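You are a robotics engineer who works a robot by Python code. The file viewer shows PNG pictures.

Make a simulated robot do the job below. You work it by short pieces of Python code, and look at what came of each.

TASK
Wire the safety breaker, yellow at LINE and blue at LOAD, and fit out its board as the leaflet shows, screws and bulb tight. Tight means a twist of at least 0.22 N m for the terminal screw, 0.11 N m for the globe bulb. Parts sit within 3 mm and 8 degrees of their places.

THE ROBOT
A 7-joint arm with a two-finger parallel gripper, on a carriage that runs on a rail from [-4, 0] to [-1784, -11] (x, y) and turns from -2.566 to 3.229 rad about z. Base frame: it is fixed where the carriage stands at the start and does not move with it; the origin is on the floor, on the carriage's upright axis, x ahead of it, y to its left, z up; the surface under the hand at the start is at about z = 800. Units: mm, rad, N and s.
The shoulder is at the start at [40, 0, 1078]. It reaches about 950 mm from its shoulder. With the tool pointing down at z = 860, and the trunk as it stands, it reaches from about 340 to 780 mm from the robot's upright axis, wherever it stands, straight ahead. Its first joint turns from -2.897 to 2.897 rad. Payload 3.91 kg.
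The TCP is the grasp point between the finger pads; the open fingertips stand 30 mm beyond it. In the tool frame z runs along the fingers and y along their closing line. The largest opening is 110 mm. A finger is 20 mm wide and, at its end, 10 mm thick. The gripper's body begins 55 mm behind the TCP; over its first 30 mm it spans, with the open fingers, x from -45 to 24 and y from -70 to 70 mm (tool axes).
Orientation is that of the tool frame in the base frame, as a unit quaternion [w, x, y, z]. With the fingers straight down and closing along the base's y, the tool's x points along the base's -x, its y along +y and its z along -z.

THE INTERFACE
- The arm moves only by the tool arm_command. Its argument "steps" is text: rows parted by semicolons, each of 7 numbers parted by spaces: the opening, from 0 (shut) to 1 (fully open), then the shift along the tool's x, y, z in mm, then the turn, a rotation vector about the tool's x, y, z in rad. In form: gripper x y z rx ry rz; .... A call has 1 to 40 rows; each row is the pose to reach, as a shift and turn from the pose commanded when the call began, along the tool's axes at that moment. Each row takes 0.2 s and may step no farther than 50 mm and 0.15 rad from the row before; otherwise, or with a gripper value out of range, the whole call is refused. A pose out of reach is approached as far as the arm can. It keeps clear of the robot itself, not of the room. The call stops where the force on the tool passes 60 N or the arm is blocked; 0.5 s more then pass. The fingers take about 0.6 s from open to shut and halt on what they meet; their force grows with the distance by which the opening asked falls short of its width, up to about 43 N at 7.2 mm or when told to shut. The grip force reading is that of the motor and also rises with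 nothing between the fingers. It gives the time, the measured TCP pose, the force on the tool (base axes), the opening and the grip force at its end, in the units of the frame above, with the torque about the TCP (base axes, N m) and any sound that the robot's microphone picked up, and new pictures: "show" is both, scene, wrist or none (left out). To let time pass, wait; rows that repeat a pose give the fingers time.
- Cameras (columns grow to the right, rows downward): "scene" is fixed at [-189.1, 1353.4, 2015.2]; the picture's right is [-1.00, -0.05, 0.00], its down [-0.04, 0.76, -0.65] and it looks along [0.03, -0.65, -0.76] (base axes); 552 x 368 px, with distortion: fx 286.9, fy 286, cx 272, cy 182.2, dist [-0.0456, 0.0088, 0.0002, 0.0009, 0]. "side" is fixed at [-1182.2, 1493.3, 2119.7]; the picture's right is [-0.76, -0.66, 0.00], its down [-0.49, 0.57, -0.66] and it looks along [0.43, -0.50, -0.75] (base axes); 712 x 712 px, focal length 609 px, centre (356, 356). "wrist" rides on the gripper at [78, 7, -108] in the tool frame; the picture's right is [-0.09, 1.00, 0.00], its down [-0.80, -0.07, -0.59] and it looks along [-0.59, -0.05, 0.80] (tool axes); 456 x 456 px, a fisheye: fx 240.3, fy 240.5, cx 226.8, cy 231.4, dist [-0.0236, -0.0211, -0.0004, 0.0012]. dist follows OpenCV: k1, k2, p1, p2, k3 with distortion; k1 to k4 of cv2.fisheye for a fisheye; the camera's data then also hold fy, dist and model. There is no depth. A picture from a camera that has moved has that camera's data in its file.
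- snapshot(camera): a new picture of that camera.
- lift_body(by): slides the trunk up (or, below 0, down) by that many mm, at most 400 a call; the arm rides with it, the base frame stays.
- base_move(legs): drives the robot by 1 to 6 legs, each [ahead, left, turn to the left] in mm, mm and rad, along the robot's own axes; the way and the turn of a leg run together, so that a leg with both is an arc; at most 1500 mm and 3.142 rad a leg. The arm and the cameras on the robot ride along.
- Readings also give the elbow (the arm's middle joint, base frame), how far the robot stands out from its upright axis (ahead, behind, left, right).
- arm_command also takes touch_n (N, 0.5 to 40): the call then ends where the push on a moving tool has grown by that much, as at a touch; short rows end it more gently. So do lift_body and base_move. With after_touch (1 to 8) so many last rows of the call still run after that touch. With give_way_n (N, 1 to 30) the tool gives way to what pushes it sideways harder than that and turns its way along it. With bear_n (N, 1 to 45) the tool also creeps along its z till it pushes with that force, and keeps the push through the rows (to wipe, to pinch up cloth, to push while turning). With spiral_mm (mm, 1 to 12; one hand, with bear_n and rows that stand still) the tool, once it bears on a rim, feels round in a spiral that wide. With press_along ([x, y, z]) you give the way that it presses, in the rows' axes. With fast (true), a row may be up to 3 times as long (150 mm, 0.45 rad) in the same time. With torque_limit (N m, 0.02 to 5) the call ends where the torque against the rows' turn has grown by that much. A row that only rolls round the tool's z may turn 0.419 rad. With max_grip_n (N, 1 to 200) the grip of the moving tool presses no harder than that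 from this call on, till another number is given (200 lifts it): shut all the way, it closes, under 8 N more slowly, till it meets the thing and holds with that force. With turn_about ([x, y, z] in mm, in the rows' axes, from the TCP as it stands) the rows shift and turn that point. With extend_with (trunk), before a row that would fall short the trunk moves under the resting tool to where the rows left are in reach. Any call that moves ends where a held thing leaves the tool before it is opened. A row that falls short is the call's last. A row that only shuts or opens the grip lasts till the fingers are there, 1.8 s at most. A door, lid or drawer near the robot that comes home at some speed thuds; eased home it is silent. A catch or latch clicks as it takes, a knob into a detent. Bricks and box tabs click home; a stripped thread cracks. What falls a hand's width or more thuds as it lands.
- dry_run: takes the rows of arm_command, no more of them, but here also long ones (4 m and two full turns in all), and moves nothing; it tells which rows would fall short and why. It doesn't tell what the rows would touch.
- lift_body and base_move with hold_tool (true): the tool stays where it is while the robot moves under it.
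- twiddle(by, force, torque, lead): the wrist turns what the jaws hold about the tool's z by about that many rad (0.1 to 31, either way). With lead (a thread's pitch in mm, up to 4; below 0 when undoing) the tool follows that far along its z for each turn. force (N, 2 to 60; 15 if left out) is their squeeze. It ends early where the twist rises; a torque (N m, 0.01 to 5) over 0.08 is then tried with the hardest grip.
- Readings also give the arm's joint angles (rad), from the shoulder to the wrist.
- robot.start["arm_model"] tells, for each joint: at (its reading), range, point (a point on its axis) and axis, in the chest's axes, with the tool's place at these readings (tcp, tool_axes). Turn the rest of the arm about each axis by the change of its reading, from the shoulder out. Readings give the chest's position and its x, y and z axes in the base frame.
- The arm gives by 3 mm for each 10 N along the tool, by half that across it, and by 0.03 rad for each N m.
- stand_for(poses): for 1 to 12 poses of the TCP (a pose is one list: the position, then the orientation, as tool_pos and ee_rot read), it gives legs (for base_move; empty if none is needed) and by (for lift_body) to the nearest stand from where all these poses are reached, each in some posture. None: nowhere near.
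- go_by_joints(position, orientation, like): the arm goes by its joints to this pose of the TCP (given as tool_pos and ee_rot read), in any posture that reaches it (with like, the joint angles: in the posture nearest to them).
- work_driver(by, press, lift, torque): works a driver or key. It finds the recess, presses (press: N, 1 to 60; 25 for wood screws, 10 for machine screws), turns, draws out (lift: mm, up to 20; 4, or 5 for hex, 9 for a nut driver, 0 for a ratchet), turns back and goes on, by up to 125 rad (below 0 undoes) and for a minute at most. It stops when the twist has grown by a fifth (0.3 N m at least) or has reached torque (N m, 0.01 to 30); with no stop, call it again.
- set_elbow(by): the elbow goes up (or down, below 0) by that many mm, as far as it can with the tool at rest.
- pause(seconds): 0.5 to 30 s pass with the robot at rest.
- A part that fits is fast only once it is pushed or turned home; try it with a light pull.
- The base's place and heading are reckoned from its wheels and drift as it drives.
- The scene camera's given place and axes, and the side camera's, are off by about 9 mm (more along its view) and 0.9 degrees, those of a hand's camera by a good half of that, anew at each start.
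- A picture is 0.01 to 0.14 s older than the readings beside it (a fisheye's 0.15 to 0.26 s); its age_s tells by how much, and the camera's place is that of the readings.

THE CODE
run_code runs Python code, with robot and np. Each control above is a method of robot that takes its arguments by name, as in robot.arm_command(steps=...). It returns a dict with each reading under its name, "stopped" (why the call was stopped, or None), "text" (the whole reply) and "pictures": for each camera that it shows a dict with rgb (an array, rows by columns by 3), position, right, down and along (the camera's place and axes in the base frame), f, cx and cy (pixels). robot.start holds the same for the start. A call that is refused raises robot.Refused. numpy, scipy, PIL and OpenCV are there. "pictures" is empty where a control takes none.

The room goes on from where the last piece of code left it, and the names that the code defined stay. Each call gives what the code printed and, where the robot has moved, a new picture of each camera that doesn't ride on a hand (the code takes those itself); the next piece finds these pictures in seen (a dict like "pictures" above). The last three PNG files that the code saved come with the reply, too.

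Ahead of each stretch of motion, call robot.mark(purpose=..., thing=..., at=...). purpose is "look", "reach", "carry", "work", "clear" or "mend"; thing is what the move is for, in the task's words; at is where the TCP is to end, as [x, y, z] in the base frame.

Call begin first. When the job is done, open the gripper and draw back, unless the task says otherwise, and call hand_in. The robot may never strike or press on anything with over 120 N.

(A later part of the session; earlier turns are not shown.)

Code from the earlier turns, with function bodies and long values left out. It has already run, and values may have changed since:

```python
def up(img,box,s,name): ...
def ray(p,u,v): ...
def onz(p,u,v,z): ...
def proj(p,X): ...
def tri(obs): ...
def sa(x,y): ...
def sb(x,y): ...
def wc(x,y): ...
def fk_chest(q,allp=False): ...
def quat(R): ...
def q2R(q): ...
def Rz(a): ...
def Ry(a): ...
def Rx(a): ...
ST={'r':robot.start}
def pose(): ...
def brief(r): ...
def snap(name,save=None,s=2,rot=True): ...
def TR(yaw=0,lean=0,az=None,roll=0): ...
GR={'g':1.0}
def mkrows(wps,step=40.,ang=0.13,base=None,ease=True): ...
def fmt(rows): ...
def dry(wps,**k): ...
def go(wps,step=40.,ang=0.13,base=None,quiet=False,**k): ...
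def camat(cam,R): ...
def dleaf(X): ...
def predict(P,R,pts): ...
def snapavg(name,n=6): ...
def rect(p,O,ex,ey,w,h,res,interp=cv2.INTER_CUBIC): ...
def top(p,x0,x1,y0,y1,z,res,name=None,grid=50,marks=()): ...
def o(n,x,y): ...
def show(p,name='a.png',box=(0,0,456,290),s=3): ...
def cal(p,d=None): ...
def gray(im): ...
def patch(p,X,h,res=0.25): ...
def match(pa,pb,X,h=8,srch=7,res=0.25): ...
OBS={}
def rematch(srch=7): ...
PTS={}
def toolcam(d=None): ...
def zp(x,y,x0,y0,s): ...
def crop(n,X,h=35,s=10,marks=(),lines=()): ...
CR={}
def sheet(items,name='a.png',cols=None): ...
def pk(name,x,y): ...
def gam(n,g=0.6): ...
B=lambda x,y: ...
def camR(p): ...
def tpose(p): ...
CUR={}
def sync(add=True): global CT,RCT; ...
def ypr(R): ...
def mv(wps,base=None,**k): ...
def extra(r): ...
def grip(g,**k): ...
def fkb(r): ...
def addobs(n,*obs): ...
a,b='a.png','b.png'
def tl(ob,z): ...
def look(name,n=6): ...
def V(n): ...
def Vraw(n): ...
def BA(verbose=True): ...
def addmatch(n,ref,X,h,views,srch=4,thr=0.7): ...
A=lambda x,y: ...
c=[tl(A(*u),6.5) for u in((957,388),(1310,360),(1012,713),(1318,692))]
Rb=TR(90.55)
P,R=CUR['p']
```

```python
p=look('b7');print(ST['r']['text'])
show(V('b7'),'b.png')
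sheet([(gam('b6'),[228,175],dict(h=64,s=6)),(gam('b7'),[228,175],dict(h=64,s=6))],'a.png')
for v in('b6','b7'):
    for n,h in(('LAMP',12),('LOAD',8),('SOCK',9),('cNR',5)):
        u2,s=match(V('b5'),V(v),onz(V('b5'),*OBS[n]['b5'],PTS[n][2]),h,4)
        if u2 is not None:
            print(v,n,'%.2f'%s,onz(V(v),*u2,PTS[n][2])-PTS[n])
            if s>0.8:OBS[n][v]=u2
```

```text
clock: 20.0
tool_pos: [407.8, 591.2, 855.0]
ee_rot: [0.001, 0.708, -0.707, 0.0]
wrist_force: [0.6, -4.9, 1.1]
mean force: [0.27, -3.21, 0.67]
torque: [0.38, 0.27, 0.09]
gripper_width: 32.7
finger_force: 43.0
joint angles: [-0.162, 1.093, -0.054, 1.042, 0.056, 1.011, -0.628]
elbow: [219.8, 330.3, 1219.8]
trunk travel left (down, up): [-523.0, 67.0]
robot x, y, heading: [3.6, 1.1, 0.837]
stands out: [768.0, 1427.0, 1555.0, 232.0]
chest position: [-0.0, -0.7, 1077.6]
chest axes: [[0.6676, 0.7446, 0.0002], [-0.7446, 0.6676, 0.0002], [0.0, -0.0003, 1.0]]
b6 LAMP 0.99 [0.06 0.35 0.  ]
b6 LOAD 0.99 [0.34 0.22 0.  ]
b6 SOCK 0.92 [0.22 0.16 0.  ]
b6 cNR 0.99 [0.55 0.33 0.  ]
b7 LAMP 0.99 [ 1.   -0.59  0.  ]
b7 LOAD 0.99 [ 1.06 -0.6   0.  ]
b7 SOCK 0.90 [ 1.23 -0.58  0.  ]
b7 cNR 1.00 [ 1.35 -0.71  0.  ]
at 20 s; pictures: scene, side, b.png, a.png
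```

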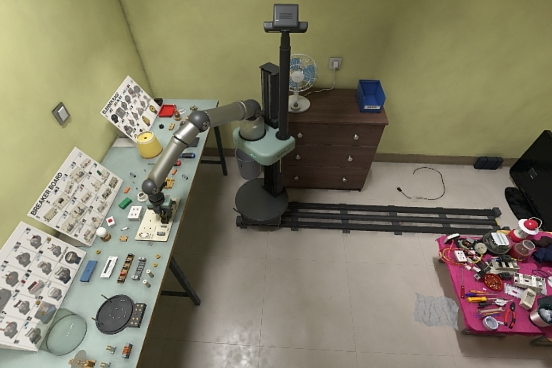

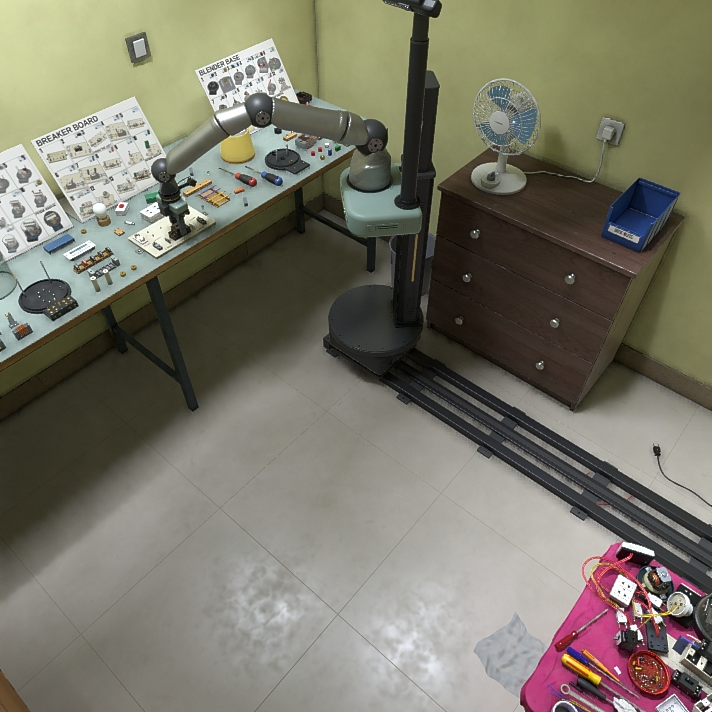

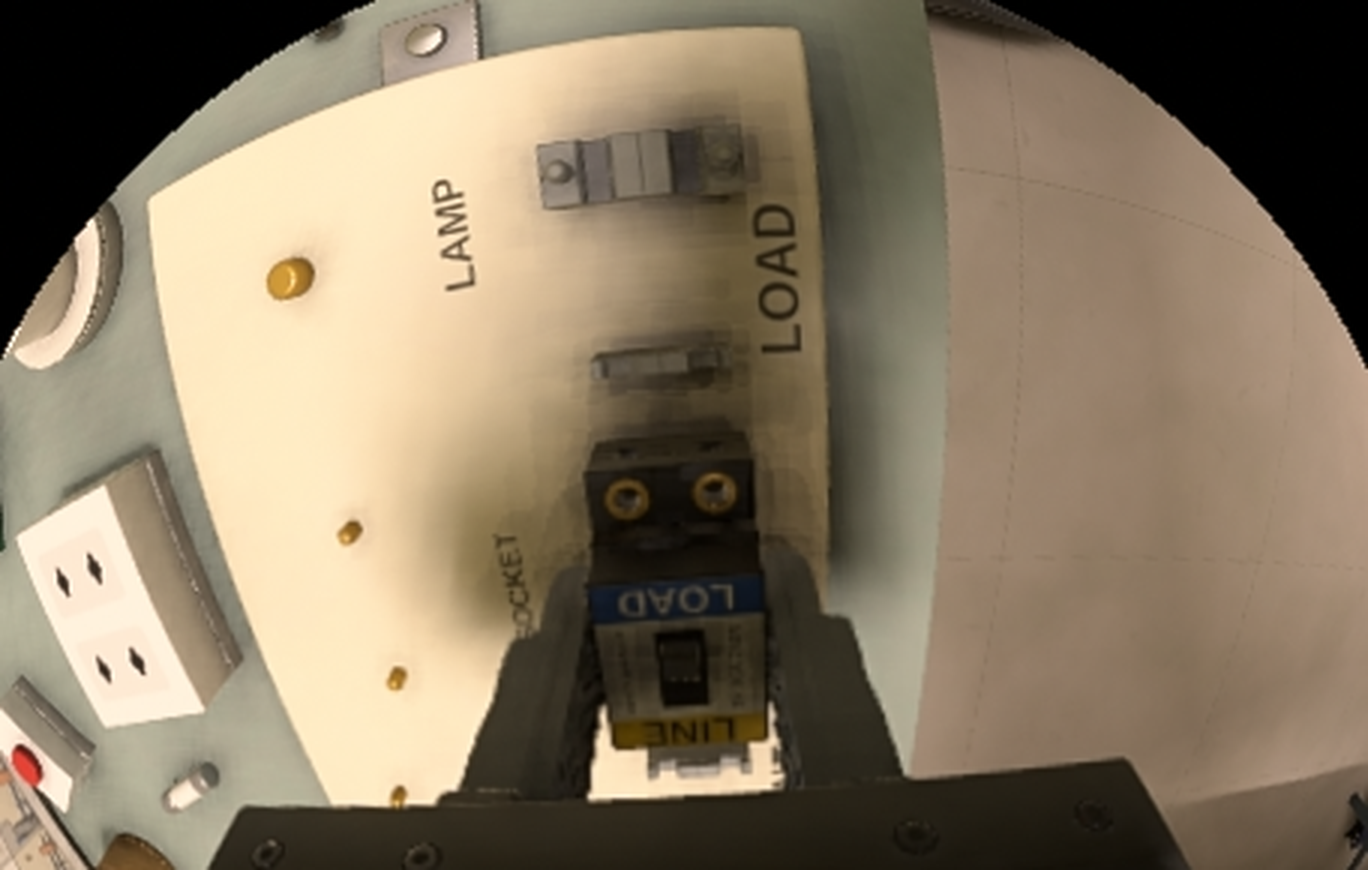

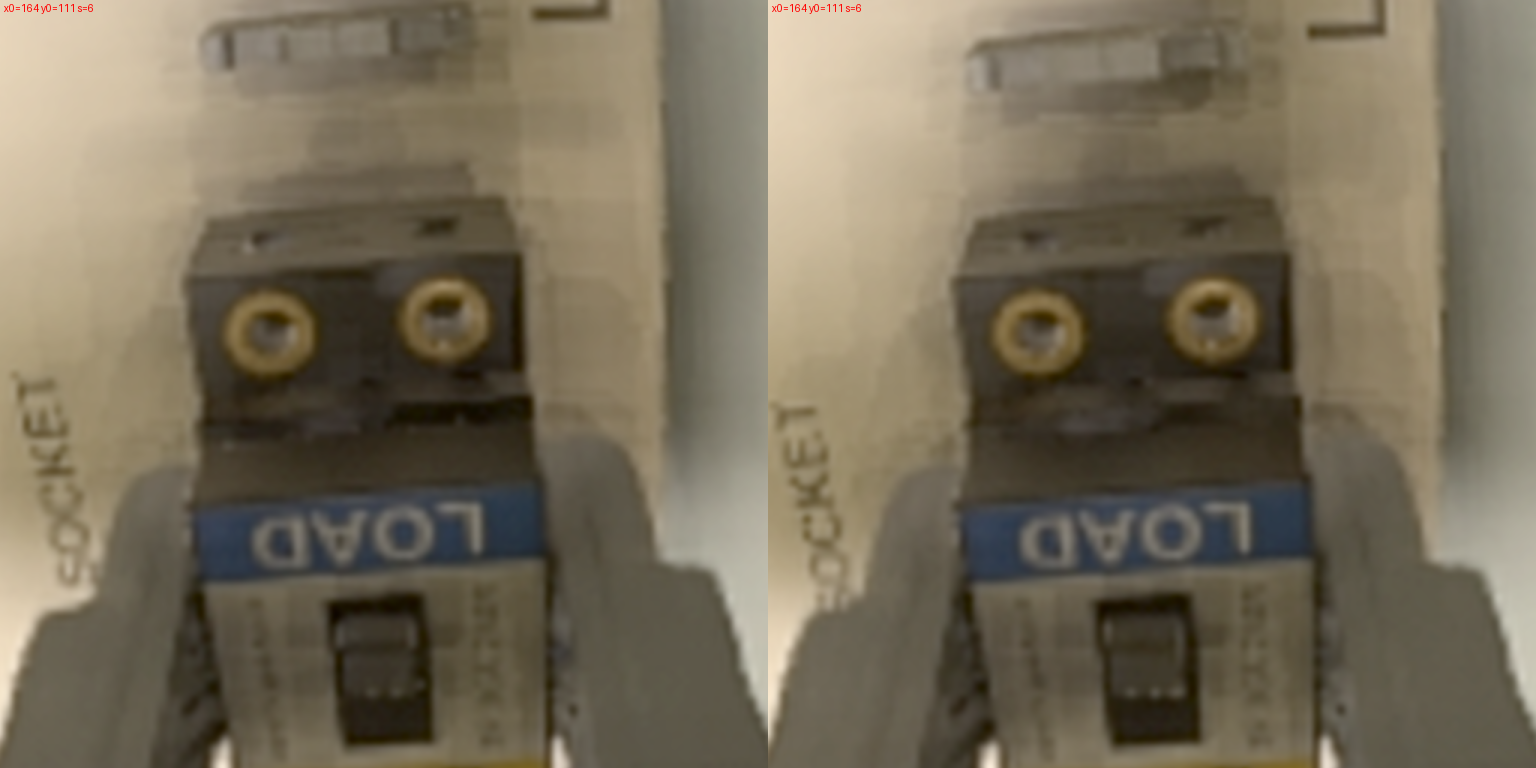

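```python
def rel(rowsw,g=None,quiet=False,**k):
    """rows as world shifts from the commanded pose"""
    P,R=CUR['p'];g=GR['g'] if g is None else g
    rows=[[g,*(R.T@np.array(d,float)),0,0,0] for d in rowsw]
    r=robot.arm_command(steps=fmt(rows),**k);GR['g']=g;ST['r']=r;P,R=sync()
    print('t %.1f P'%r['clock'],P,'ypr',ypr(R),'F',r['wrist_force'],'T',r['torque'],'w',r['gripper_width'],'gf',r['finger_force']);extra(r);return r
rel([(0.7,-1,-2.5),(0.7,-1,-5),(0.7,-1,-5),(0.7,-1,-5)])
rel([(0,0,4),(0,0,7),(0,0,7),(0,0,7)])
```

```text
t 20.9 P [408.06 591.15 855.08] ypr [  90.24    0.07 -117.6 ] F [-0.8, -3.0, 10.2] T [0.02, 0.28, -0.03] w 32.7 gf 43.3
  > mean force: [-0.73, -2.14, 9.99]
t 21.8 P [408.12 591.14 855.07] ypr [  90.23    0.08 -122.14] F [0.8, -0.4, -5.2] T [0.13, 0.13, -0.01] w 32.7 gf 42.8
  > mean force: [0.81, -0.09, -4.47]
at 22 s; pictures: scene, side
```

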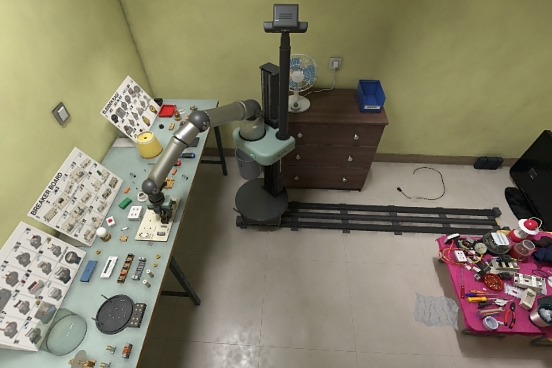

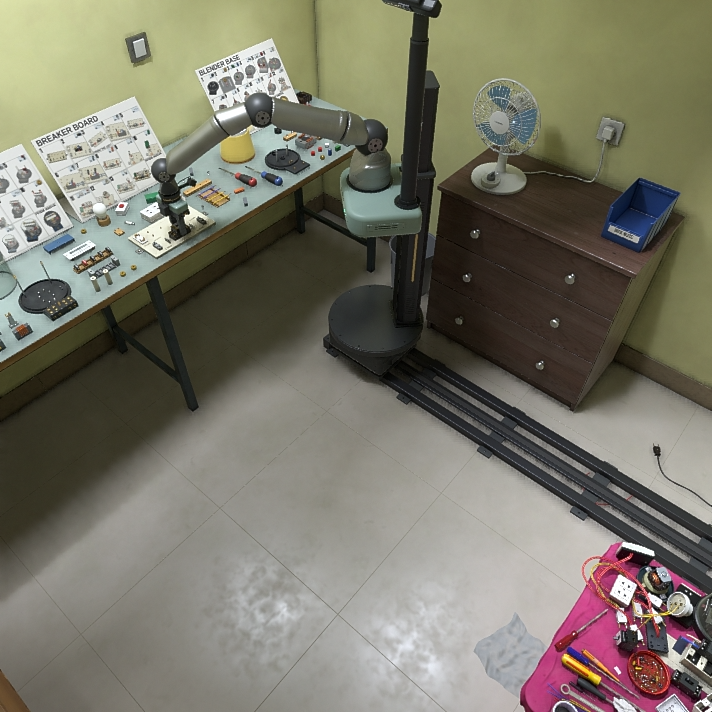

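```python
robot.mark(purpose='clear',thing='safety breaker',at=[408,585,895])
P,R=CUR['p']
mv([(P+[0,0,-1],R,0.4),(P+[0,0,-1],R,0.45),(P+[0,-1,30],R,0.45),([410,575,893],TR(90.5,4),0.4)])
p=look('b8');show(V('b8'),'b.png')
for v in('b8',):
    for n,h in(('LAMP',12),('LOAD',8),('SOCK',9),('cNR',5),('cFR',5),('sock',20),('s1',4),('s2',4),('lpin',7),('ear',7)):
        u2,s=match(V('b5'),V(v),onz(V('b5'),*OBS[n]['b5'],PTS[n][2]),h,4)
        if u2 is not None:
            print(v,n,'%.2f'%s,onz(V(v),*u2,PTS[n][2])-PTS[n])
            if s>0.8:OBS[n][v]=u2
sheet([(gam(v),[408,521,820],dict(h=45,s=8)) for v in('b7','b8')],'a.png')
```

```text
t 23.2 P [408.25 576.65 894.93] err [-1.75  1.65  1.93] rot err [-7.88 -5.77  3.94] ypr [90.74  3.56 85.48] F [0.5, -1.2, 0.7] T [0.01, 0.0, 0.0] w 43.6 gf 0.1
b8 LAMP 0.95 [-0.5   0.56  0.  ]
b8 LOAD 0.95 [-0.26  0.52  0.  ]
b8 SOCK 0.69 [-0.39  0.65  0.  ]
b8 cNR 0.94 [-0.16  0.46  0.  ]
b8 cFR 1.00 [-0.25  0.61  0.  ]
b8 sock 1.00 [-0.84  0.46  0.  ]
b8 s1 0.97 [-0.73  0.27  0.  ]
b8 s2 0.96 [-0.41  0.45  0.  ]
b8 lpin 0.97 [-0.08  0.06  0.  ]
b8 ear 0.88 [-0.28  0.59  0.  ]
at 24 s; pictures: scene, side, b.png, a.png
```

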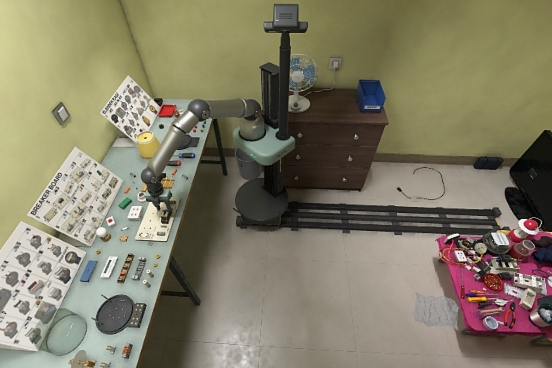

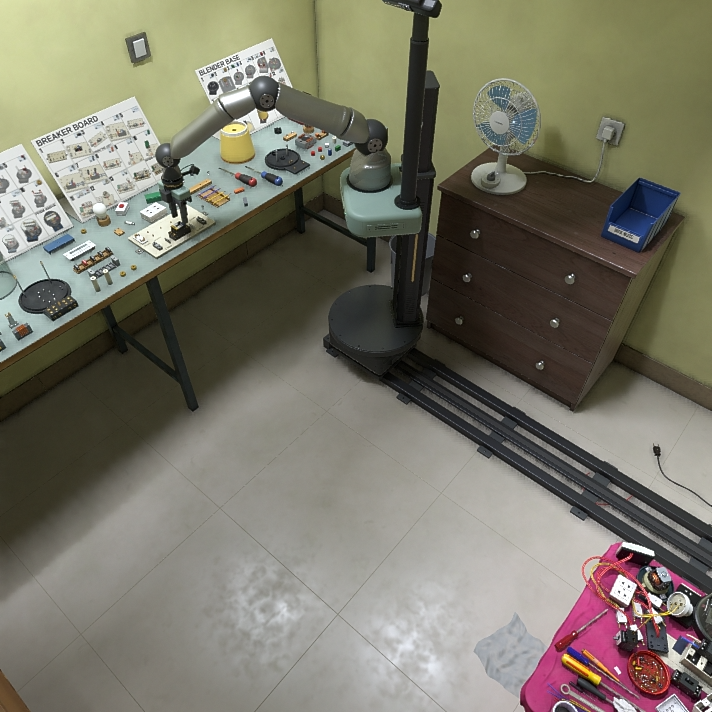

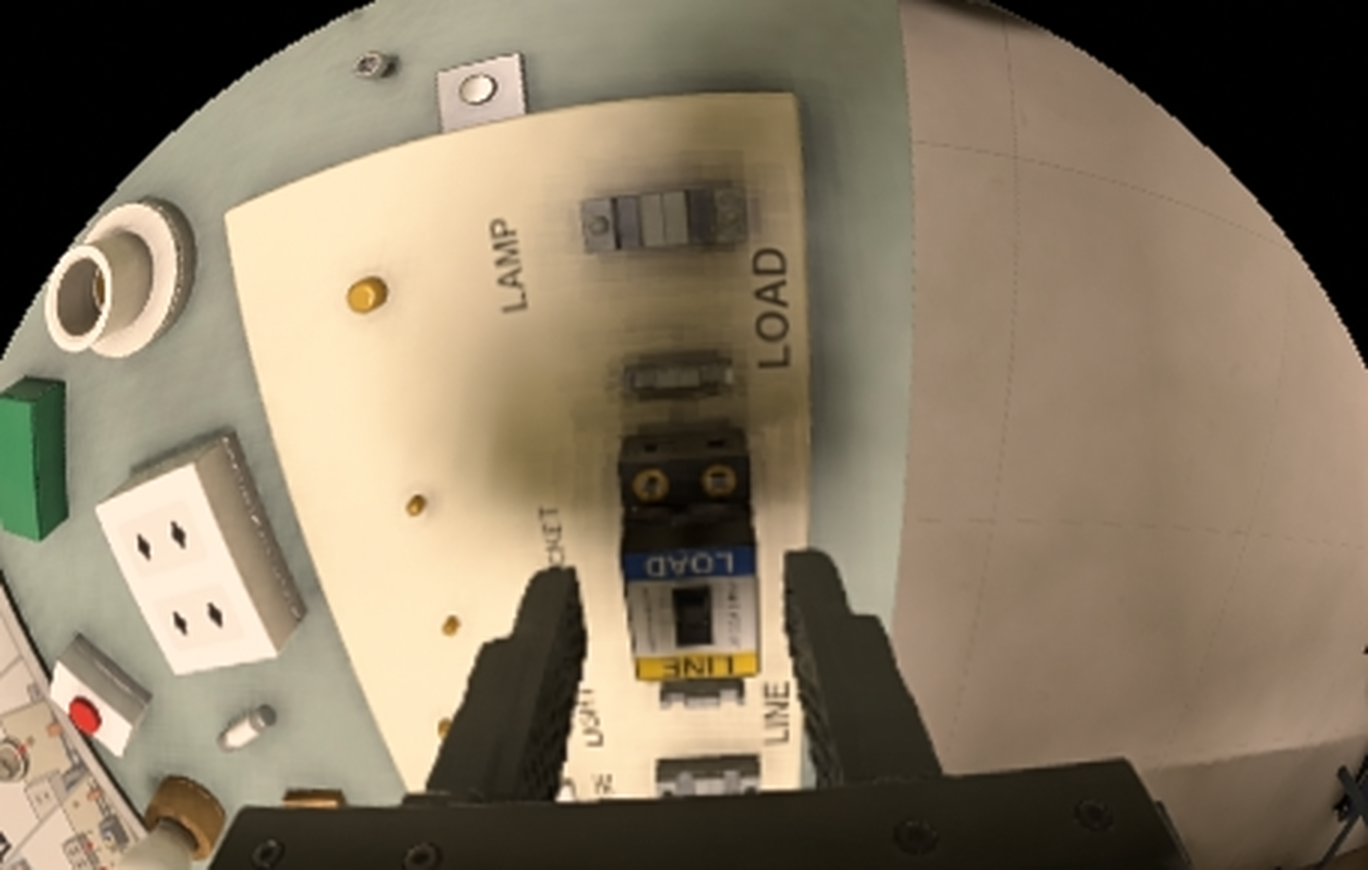

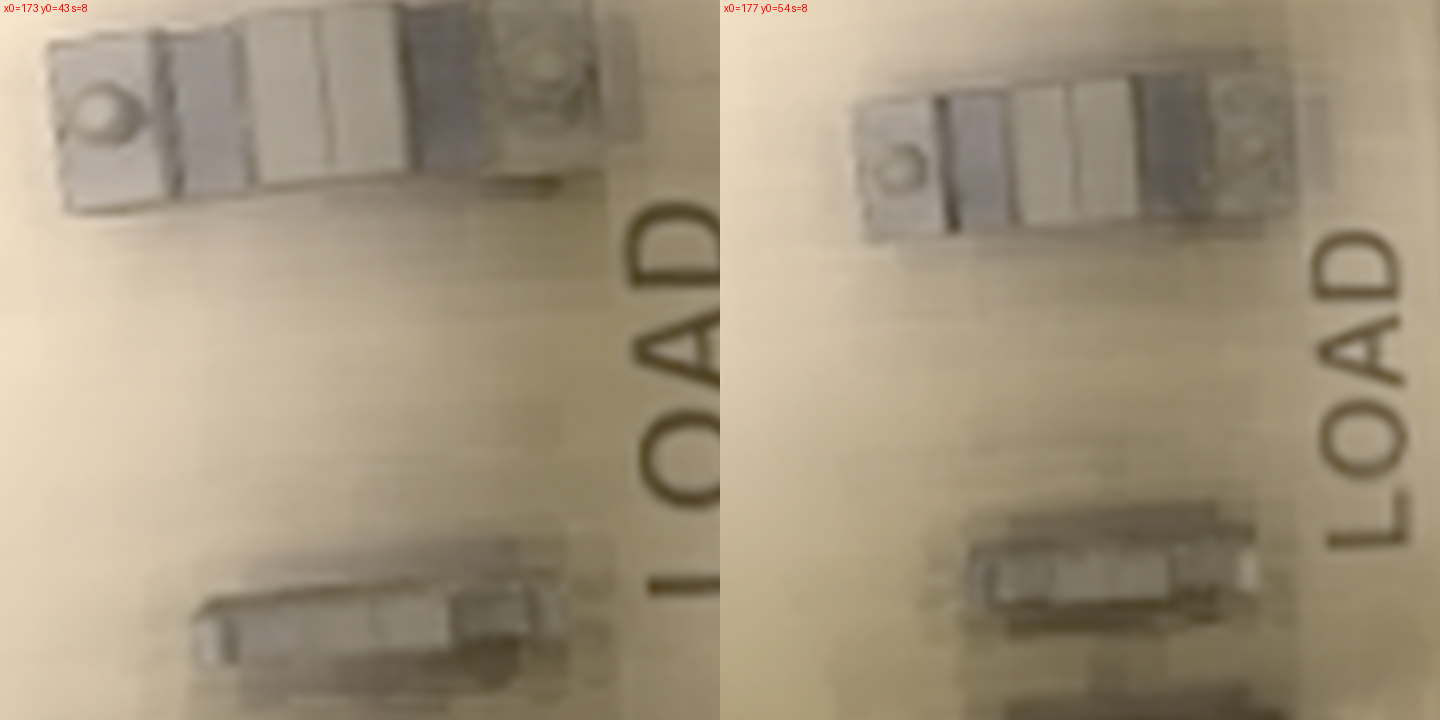

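```python
A=lambda x,y:pk('a.png',x,y)
cl={'c1':[(47,42),(853,103)],'c2':[(66,213),(862,238)],'g1':[(160,32),(941,97)],'g2':[(243,17),(1007,88)],'g3':[(402,4),(1133,76)],'g2b':[(252,186),(1015,224)],'g3b':[(412,172),(1141,216)],'pin':[(104,117),(901,169)]}
for k,v in cl.items():print(k,onz(*A(*v[0]),822),onz(*A(*v[1]),822),tri([A(*v[0]),A(*v[1])]))
sheet([(gam('b2',.8),[408,521,818],dict(h=32,s=11)),(gam('o2',.8),[408,521,818],dict(h=32,s=11))],'a.png')
sheet([(gam('b1',.8),[408,670,818],dict(h=32,s=11)),(gam('b8',.8),[408,670,818],dict(h=32,s=11)),(gam('o2',.8),[408,670,818],dict(h=32,s=11)),(gam('b8',.5),[408,570,818],dict(h=32,s=11))],'b.png',2)
```

```text
c1 [427.69 492.38 822.  ] [426.18 493.47 822.  ] (array([425.56, 493.73, 830.73]), [[1.0, -0.4], [-0.8, 0.3]])
c2 [427.58 506.4  822.  ] [426.61 506.62 822.  ] (array([426.53, 506.53, 825.55]), [[0.7, -0.3], [-0.6, 0.2]])
g1 [419.76 493.   822.  ] [418.56 493.87 822.  ] (array([418.43, 494.03, 828.74]), [[0.9, -0.3], [-0.7, 0.2]])
g2 [413.96 492.64 822.  ] [412.85 493.6  822.  ] (array([412.91, 493.75, 828.97]), [[0.9, -0.2], [-0.7, 0.2]])
g3 [403.05 492.78 822.  ] [402.04 493.3  822.  ] (array([402.54, 493.37, 825.65]), [[0.9, -0.1], [-0.7, 0.1]])
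g2b [414.44 506.25 822.  ] [413.16 506.76 822.  ] (array([413.41, 506.53, 827.32]), [[1.1, -0.3], [-0.8, 0.2]])
g3b [403.38 506.29 822.  ] [402.22 506.82 822.  ] (array([402.78, 506.57, 826.5 ]), [[1.0, -0.1], [-0.8, 0.1]])
pin [424.22 499.25 822.  ] [422.59 500.41 822.  ] (array([422.06, 500.31, 831.95]), [[1.1, -0.4], [-0.9, 0.3]])
at 24 s; pictures: a.png, b.png
```

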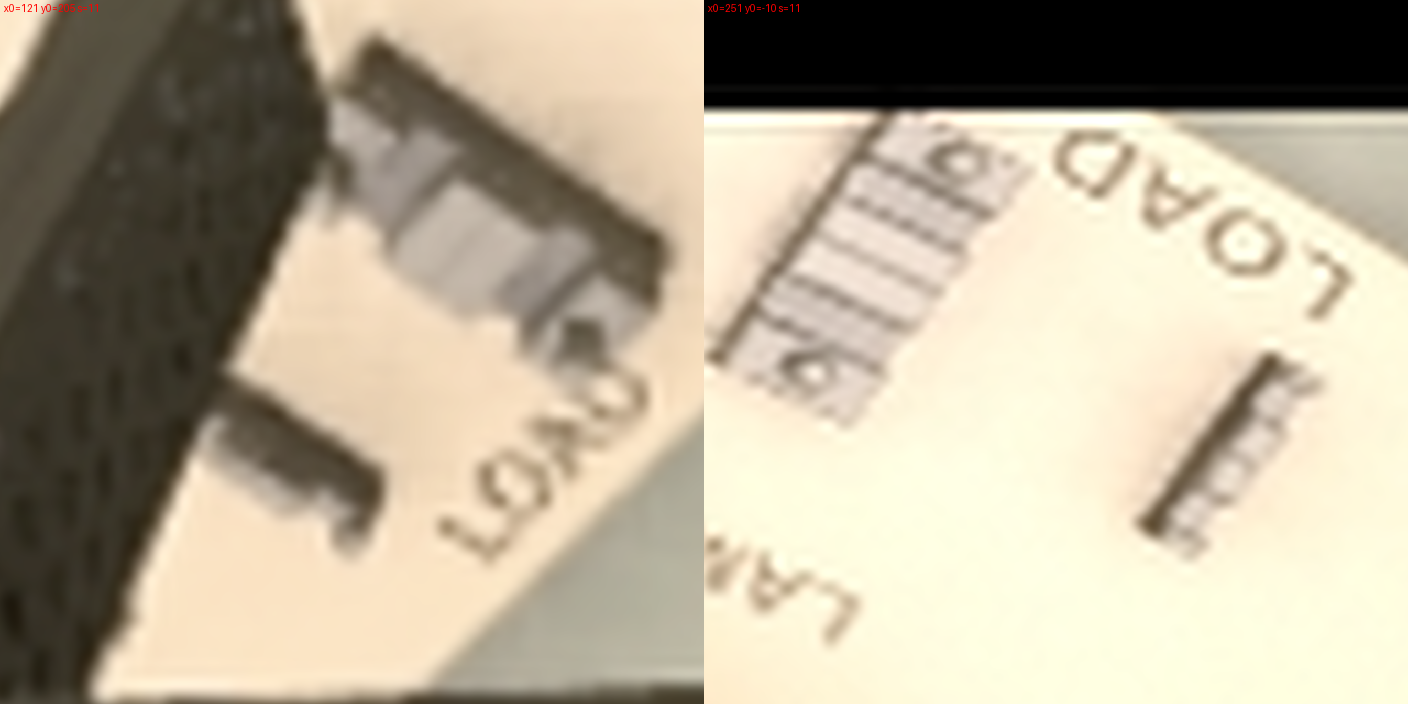

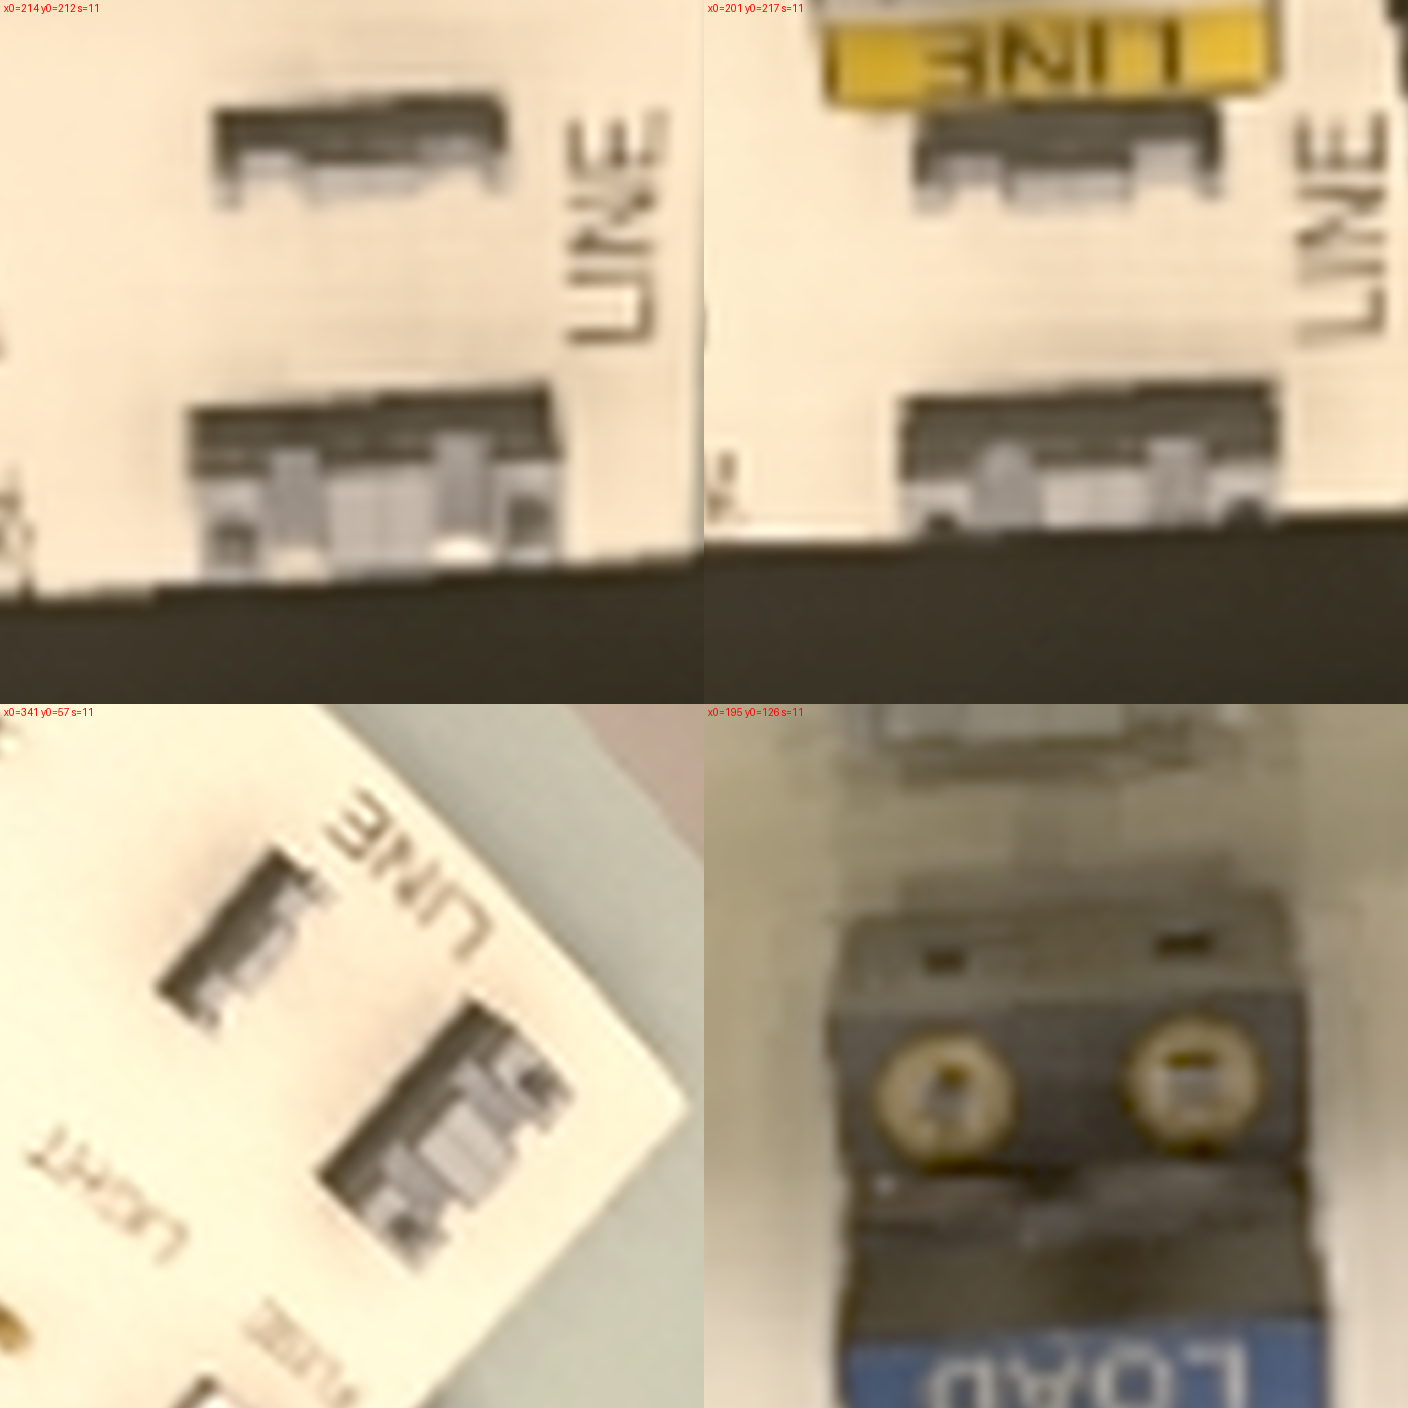

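```python
def ad(n,fn,views,pts):
    L=CR[fn]
    for x,y in pts:
        for (ox,oy,sz,(x0,y0,s),_),v in zip(L,views):
            if ox<=x<ox+sz[0] and oy<=y<oy+sz[1]:OBS.setdefault(n,{})[v]=zp(x-ox,y-oy,x0,y0,s)
    if len(OBS[n])>1:PTS[n]=tri([(V(v),*u) for v,u in OBS[n].items()])[0]
vb=['b1','b8','o2','b8']
ad('Lg_a',b,vb,[(213,109),(153,992)]);ad('Lg_b',b,vb,[(502,91),(276,845)])
ad('Lc_a',b,vb,[(188,408),(898,397),(313,1174)]);ad('Lc_b',b,vb,[(551,385),(1278,377),(472,993)])
ad('rA',b,vb,[(945,1097)]);ad('rB',b,vb,[(1196,1082)])
OBS['rA']['b7']=zp(1038-768,333,164,111,6);OBS['rB']['b7']=zp(1213-768,320,164,111,6)
PTS['rA']=np.array([416,566,832.]);PTS['rB']=np.array([399,566,832.])
va=['b2','o2']
ad('Dg_b',a,va,[(385,474),(1272,351)]) 
for k,nm in(('c1','Dc1'),('c2','Dc2'),('g2b','Dg2b'),('g3b','Dg3b'),('g2','Dg2'),('g3','Dg3')):
    OBS[nm]={'b7':zp(*cl[k][0],173,43,8),'b8':zp(cl[k][1][0]-720,cl[k][1][1],177,54,8)};PTS[nm]=onz(V('b7'),*OBS[nm]['b7'],822)
ad('Dc2',a,va,[(850,430)]);ad('Dc1',a,va,[(745,381)]);ad('Dg2',a,va,[(455,178)]);ad('Dg3',a,va,[(536,238)]);ad('Dg3b',a,va,[(472,318)]);ad('Dg2b',a,va,[(383,252)])
del OBS['Dg_b']
BA()
for n in OBS:print(n,PTS[n])
Bf=lambda x,y:pk('b.png',x,y)
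for nm,pts in(('LINE guide groove floor front',[(270,152),(452,142)]),('top front',[(360,166)]),('top back',[(360,197)]),('clamp floor front',[(294,450),(460,436)]),('clamp top front',[(380,465)])):
    for u in pts:
        o_,d_=ray(*Bf(*u))
        yy=PTS['Lg_a'][1] if 'clamp' not in nm else PTS['Lc_a'][1]
        print(nm,o_+d_*(yy-o_[1])/d_[1])
print(onz(*Bf(360,197),822))
```

```text
d [-0.54  1.6   1.85 -0.18  3.5  -9.37] sd [0.53 0.52 0.51 2.97 2.87 2.29] hw 9.03 cost 44.8
   b1 [-1.02  0.64 -0.81 -2.96 -5.57  5.19]
   b2 [-0.47  0.   -1.09  0.71  0.02 -0.93]
   b3 [-0.11  0.77 -0.18 -0.13 -0.42 -1.57]
   b4 [ 0.05  0.01  0.01  0.01  0.38 -0.54]
   b5 [-0.23 -0.18  0.17  0.09 -0.04 -0.17]
   b6 [ 0.03 -0.06 -0.24  0.26 -0.09  0.16]
   b7 [ 0.74  0.31  0.32 -0.45  0.64  0.24]
   b8 [-0.38 -0.11 -0.17  0.25 -0.74  0.03]
   o1 [ 0.56  0.21 -0.04 -0.7   2.12  1.66]
   o2 [ 1.01 -1.41 -0.68  0.69  0.37  1.4 ]
rms px 0.16
   ('Dg3', 'b2') [0.99 0.14]
   ('Dc1', 'o2') [-0.18 -1.22]
cNR [374.17 464.34 808.04]
LAMP [448.73 506.99 808.19]
LOAD [381.35 530.31 808.62]
LINE [381.19 662.38 810.64]
sock [579.17 579.34 823.97]
h1 [597.52 410.3  809.68]
h2 [598.43 380.25 808.93]
h3 [598.4  350.33 808.96]
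tY1a [460.51 414.19 811.21]
tY2a [489.03 414.71 811.62]
tB1a [516.93 414.84 811.91]
tB2a [545.12 415.03 812.13]
tY1b [461.5  313.61 809.58]
tY2b [489.77 314.09 811.6 ]
ear [453.86 452.89 801.46]
cFR [533.63 465.95 806.94]
lpin [488.67 507.19 815.8 ]
scr [480.47 436.68 811.64]
SOCK [448.16 590.35 808.25]
s1 [487.91 573.57 810.51]
s2 [487.64 617.73 810.75]
l1 [502.4  662.02 810.72]
l2 [472.24 662.06 810.38]
cp1 [423.3  499.55 824.98]
cp2 [393.44 498.88 826.47]
p1 [407.16 584.58 806.04]
p2 [407.12 610.09 804.35]
Lg_a [421.21 662.19 785.79]
Lg_b [390.94 658.97 790.27]
Lc_a [425.6  682.89 809.57]
Lc_b [387.3  685.26 806.69]
rA [415.98 565.45 832.72]
rB [399.15 565.55 832.32]
Dc1 [426.19 493.4  826.59]
Dc2 [427.4  506.48 819.64]
Dg2b [413.9  506.35 819.23]
Dg3b [402.67 506.41 819.67]
Dg2 [413.41 492.83 820.7 ]
Dg3 [402.51 492.79 820.24]
LINE guide groove floor front [415.25 662.19 794.52]
LINE guide groove floor front [396.42 662.19 794.79]
top front [406.14 662.19 797.96]
top back [406.46 662.19 803.23]
clamp floor front [414.66 682.89 817.47]
clamp floor front [397.75 682.89 816.96]
clamp top front [406.12 682.89 820.52]
[407.09 648.18 822.  ]
at 24 s; pictures: none, as the robot has not moved
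```

```python
def tcp_for(G,R,d):return np.array(G,float)-R[:,2]*d
Rw=TR(90.55,10)
G=np.array([461.1,354.1,811.2]);T=tcp_for(G,Rw,26.5)
robot.mark(purpose='reach',thing='yellow wire',at=T.tolist())
mv([([440,440,893],TR(90.55,8),0.25),(T+[0,0,35],Rw,0.16),(T+[0,0,14],Rw,0.16,20)])
p=look('w1');print(CUR['p'][0]-T,ypr(CUR['p'][1]));show(V('w1'))
top(V('w1'),435,560,290,430,811.3,0.14,'b.png',grid=10,marks=[PTS[k] for k in PTS if k[0]=='t'])
```

```text
t 25.9 P [461.74 348.47 850.59] err [ 0.59 -1.03 -0.7 ] rot err [3.82 3.75 2.72] ypr [90.69 10.22 91.88] F [0.4, 0.3, 1.3] T [-0.01, -0.01, 0.02] w 17.7 gf 0.0
[ 0.39 -1.17 13.6 ] [90.68 10.21 91.72]
at 26 s; pictures: scene, side, a.png, b.png
```

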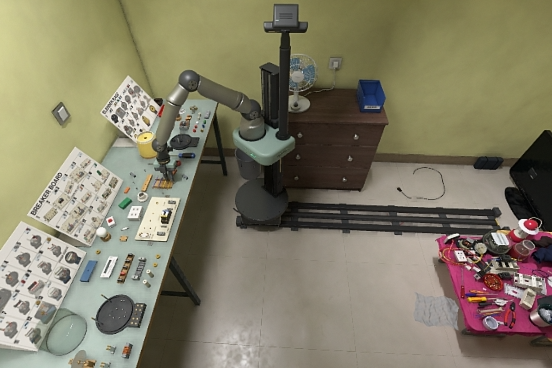

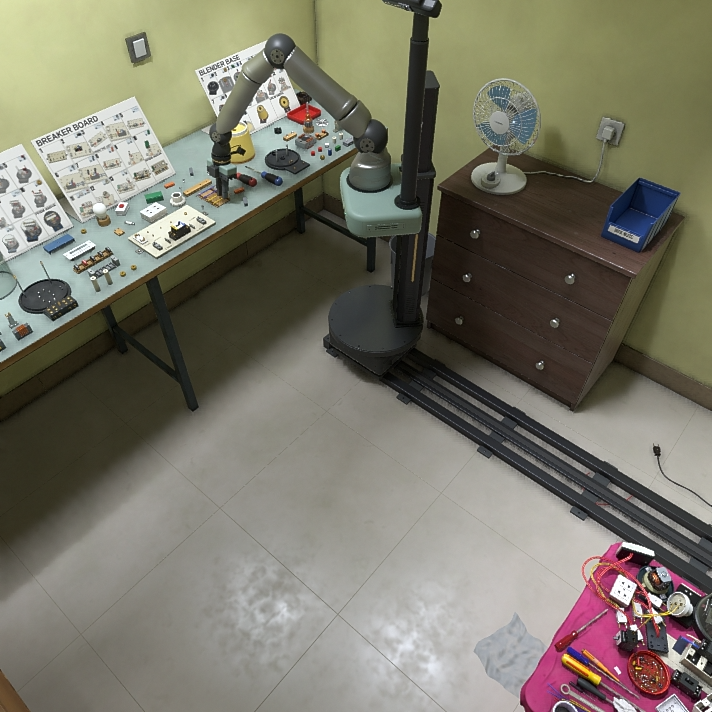

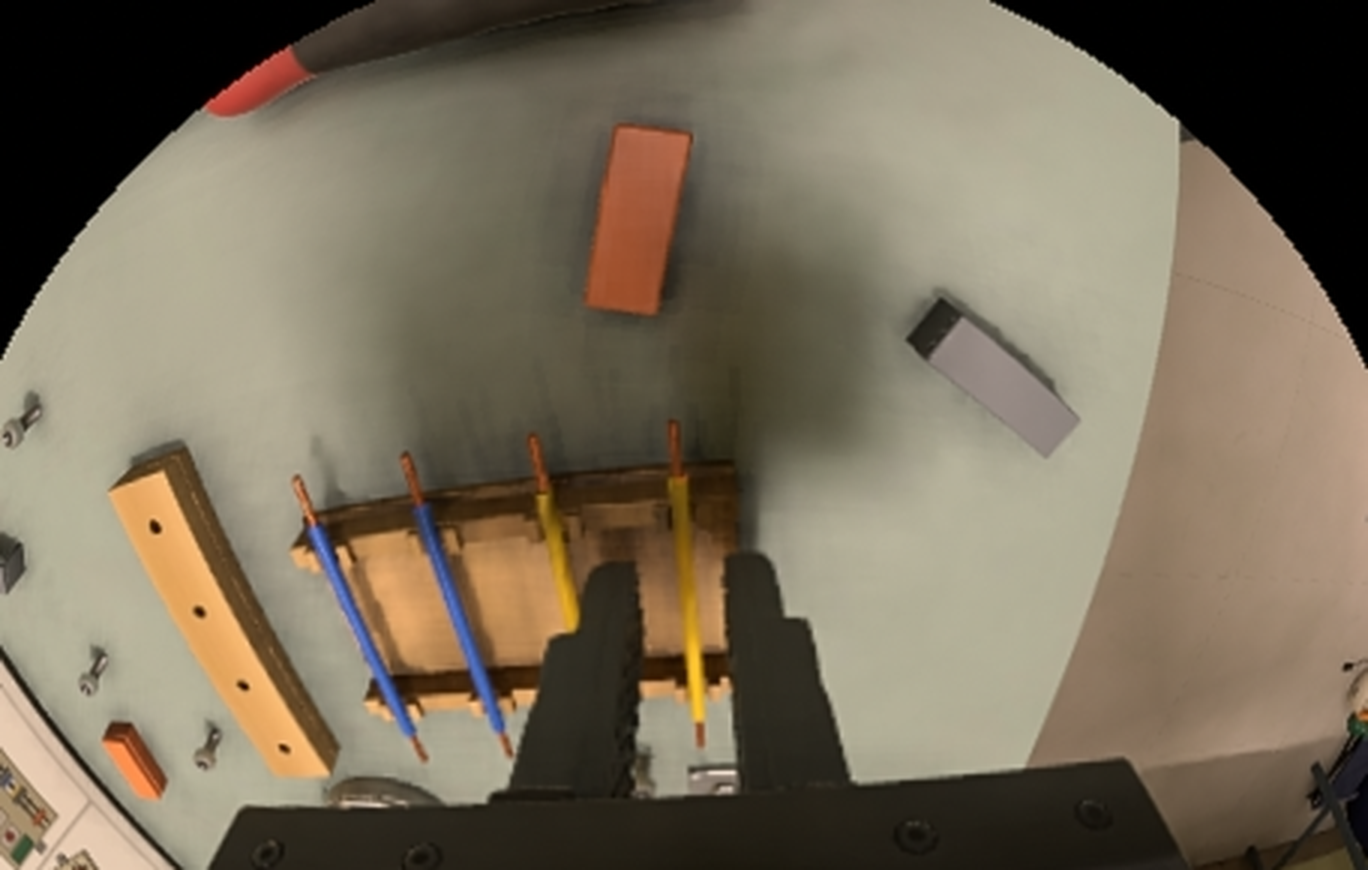

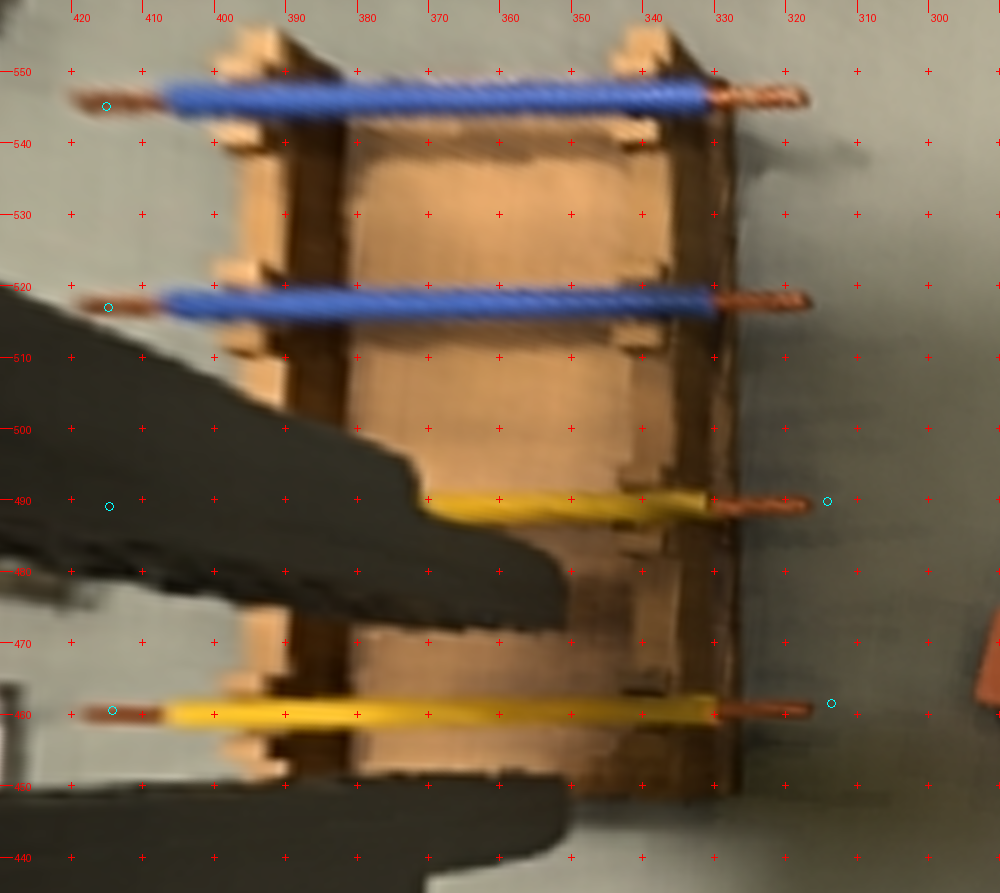

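```python
feats={'tY1a':[460,418.7,811.3],'tB1a':[517,419.3,811.3],'tB2a':[546,420,811.3],'tY1b':[460.6,316.3,811.3],'tY2b':[489.2,316.3,811.3],'tB1b':[517.8,316.5,811.3],'tB2b':[546.5,316.8,811.3],'h1':PTS['h1'],'h2':PTS['h2'],'h3':PTS['h3']}
sheet([('w1',X,dict(h=12,s=12,marks=[X])) for X in feats.values()]+[('b2',[518,314,812],dict(h=12,s=12)),('b2',[546,314.5,812],dict(h=12,s=12)),('o2',[518,314,812],dict(h=12,s=12)),('o2',[546,314.5,812],dict(h=12,s=12)),('o2',PTS['h1'],dict(h=12,s=12,marks=[PTS['h1']]))],'a.png',5)
sheet([(gam('w1'),[228,205],dict(h=40,s=9)),(gam('b8'),[228,205],dict(h=45,s=8))],'b.png')
```

```text
at 26 s; pictures: a.png, b.png
```

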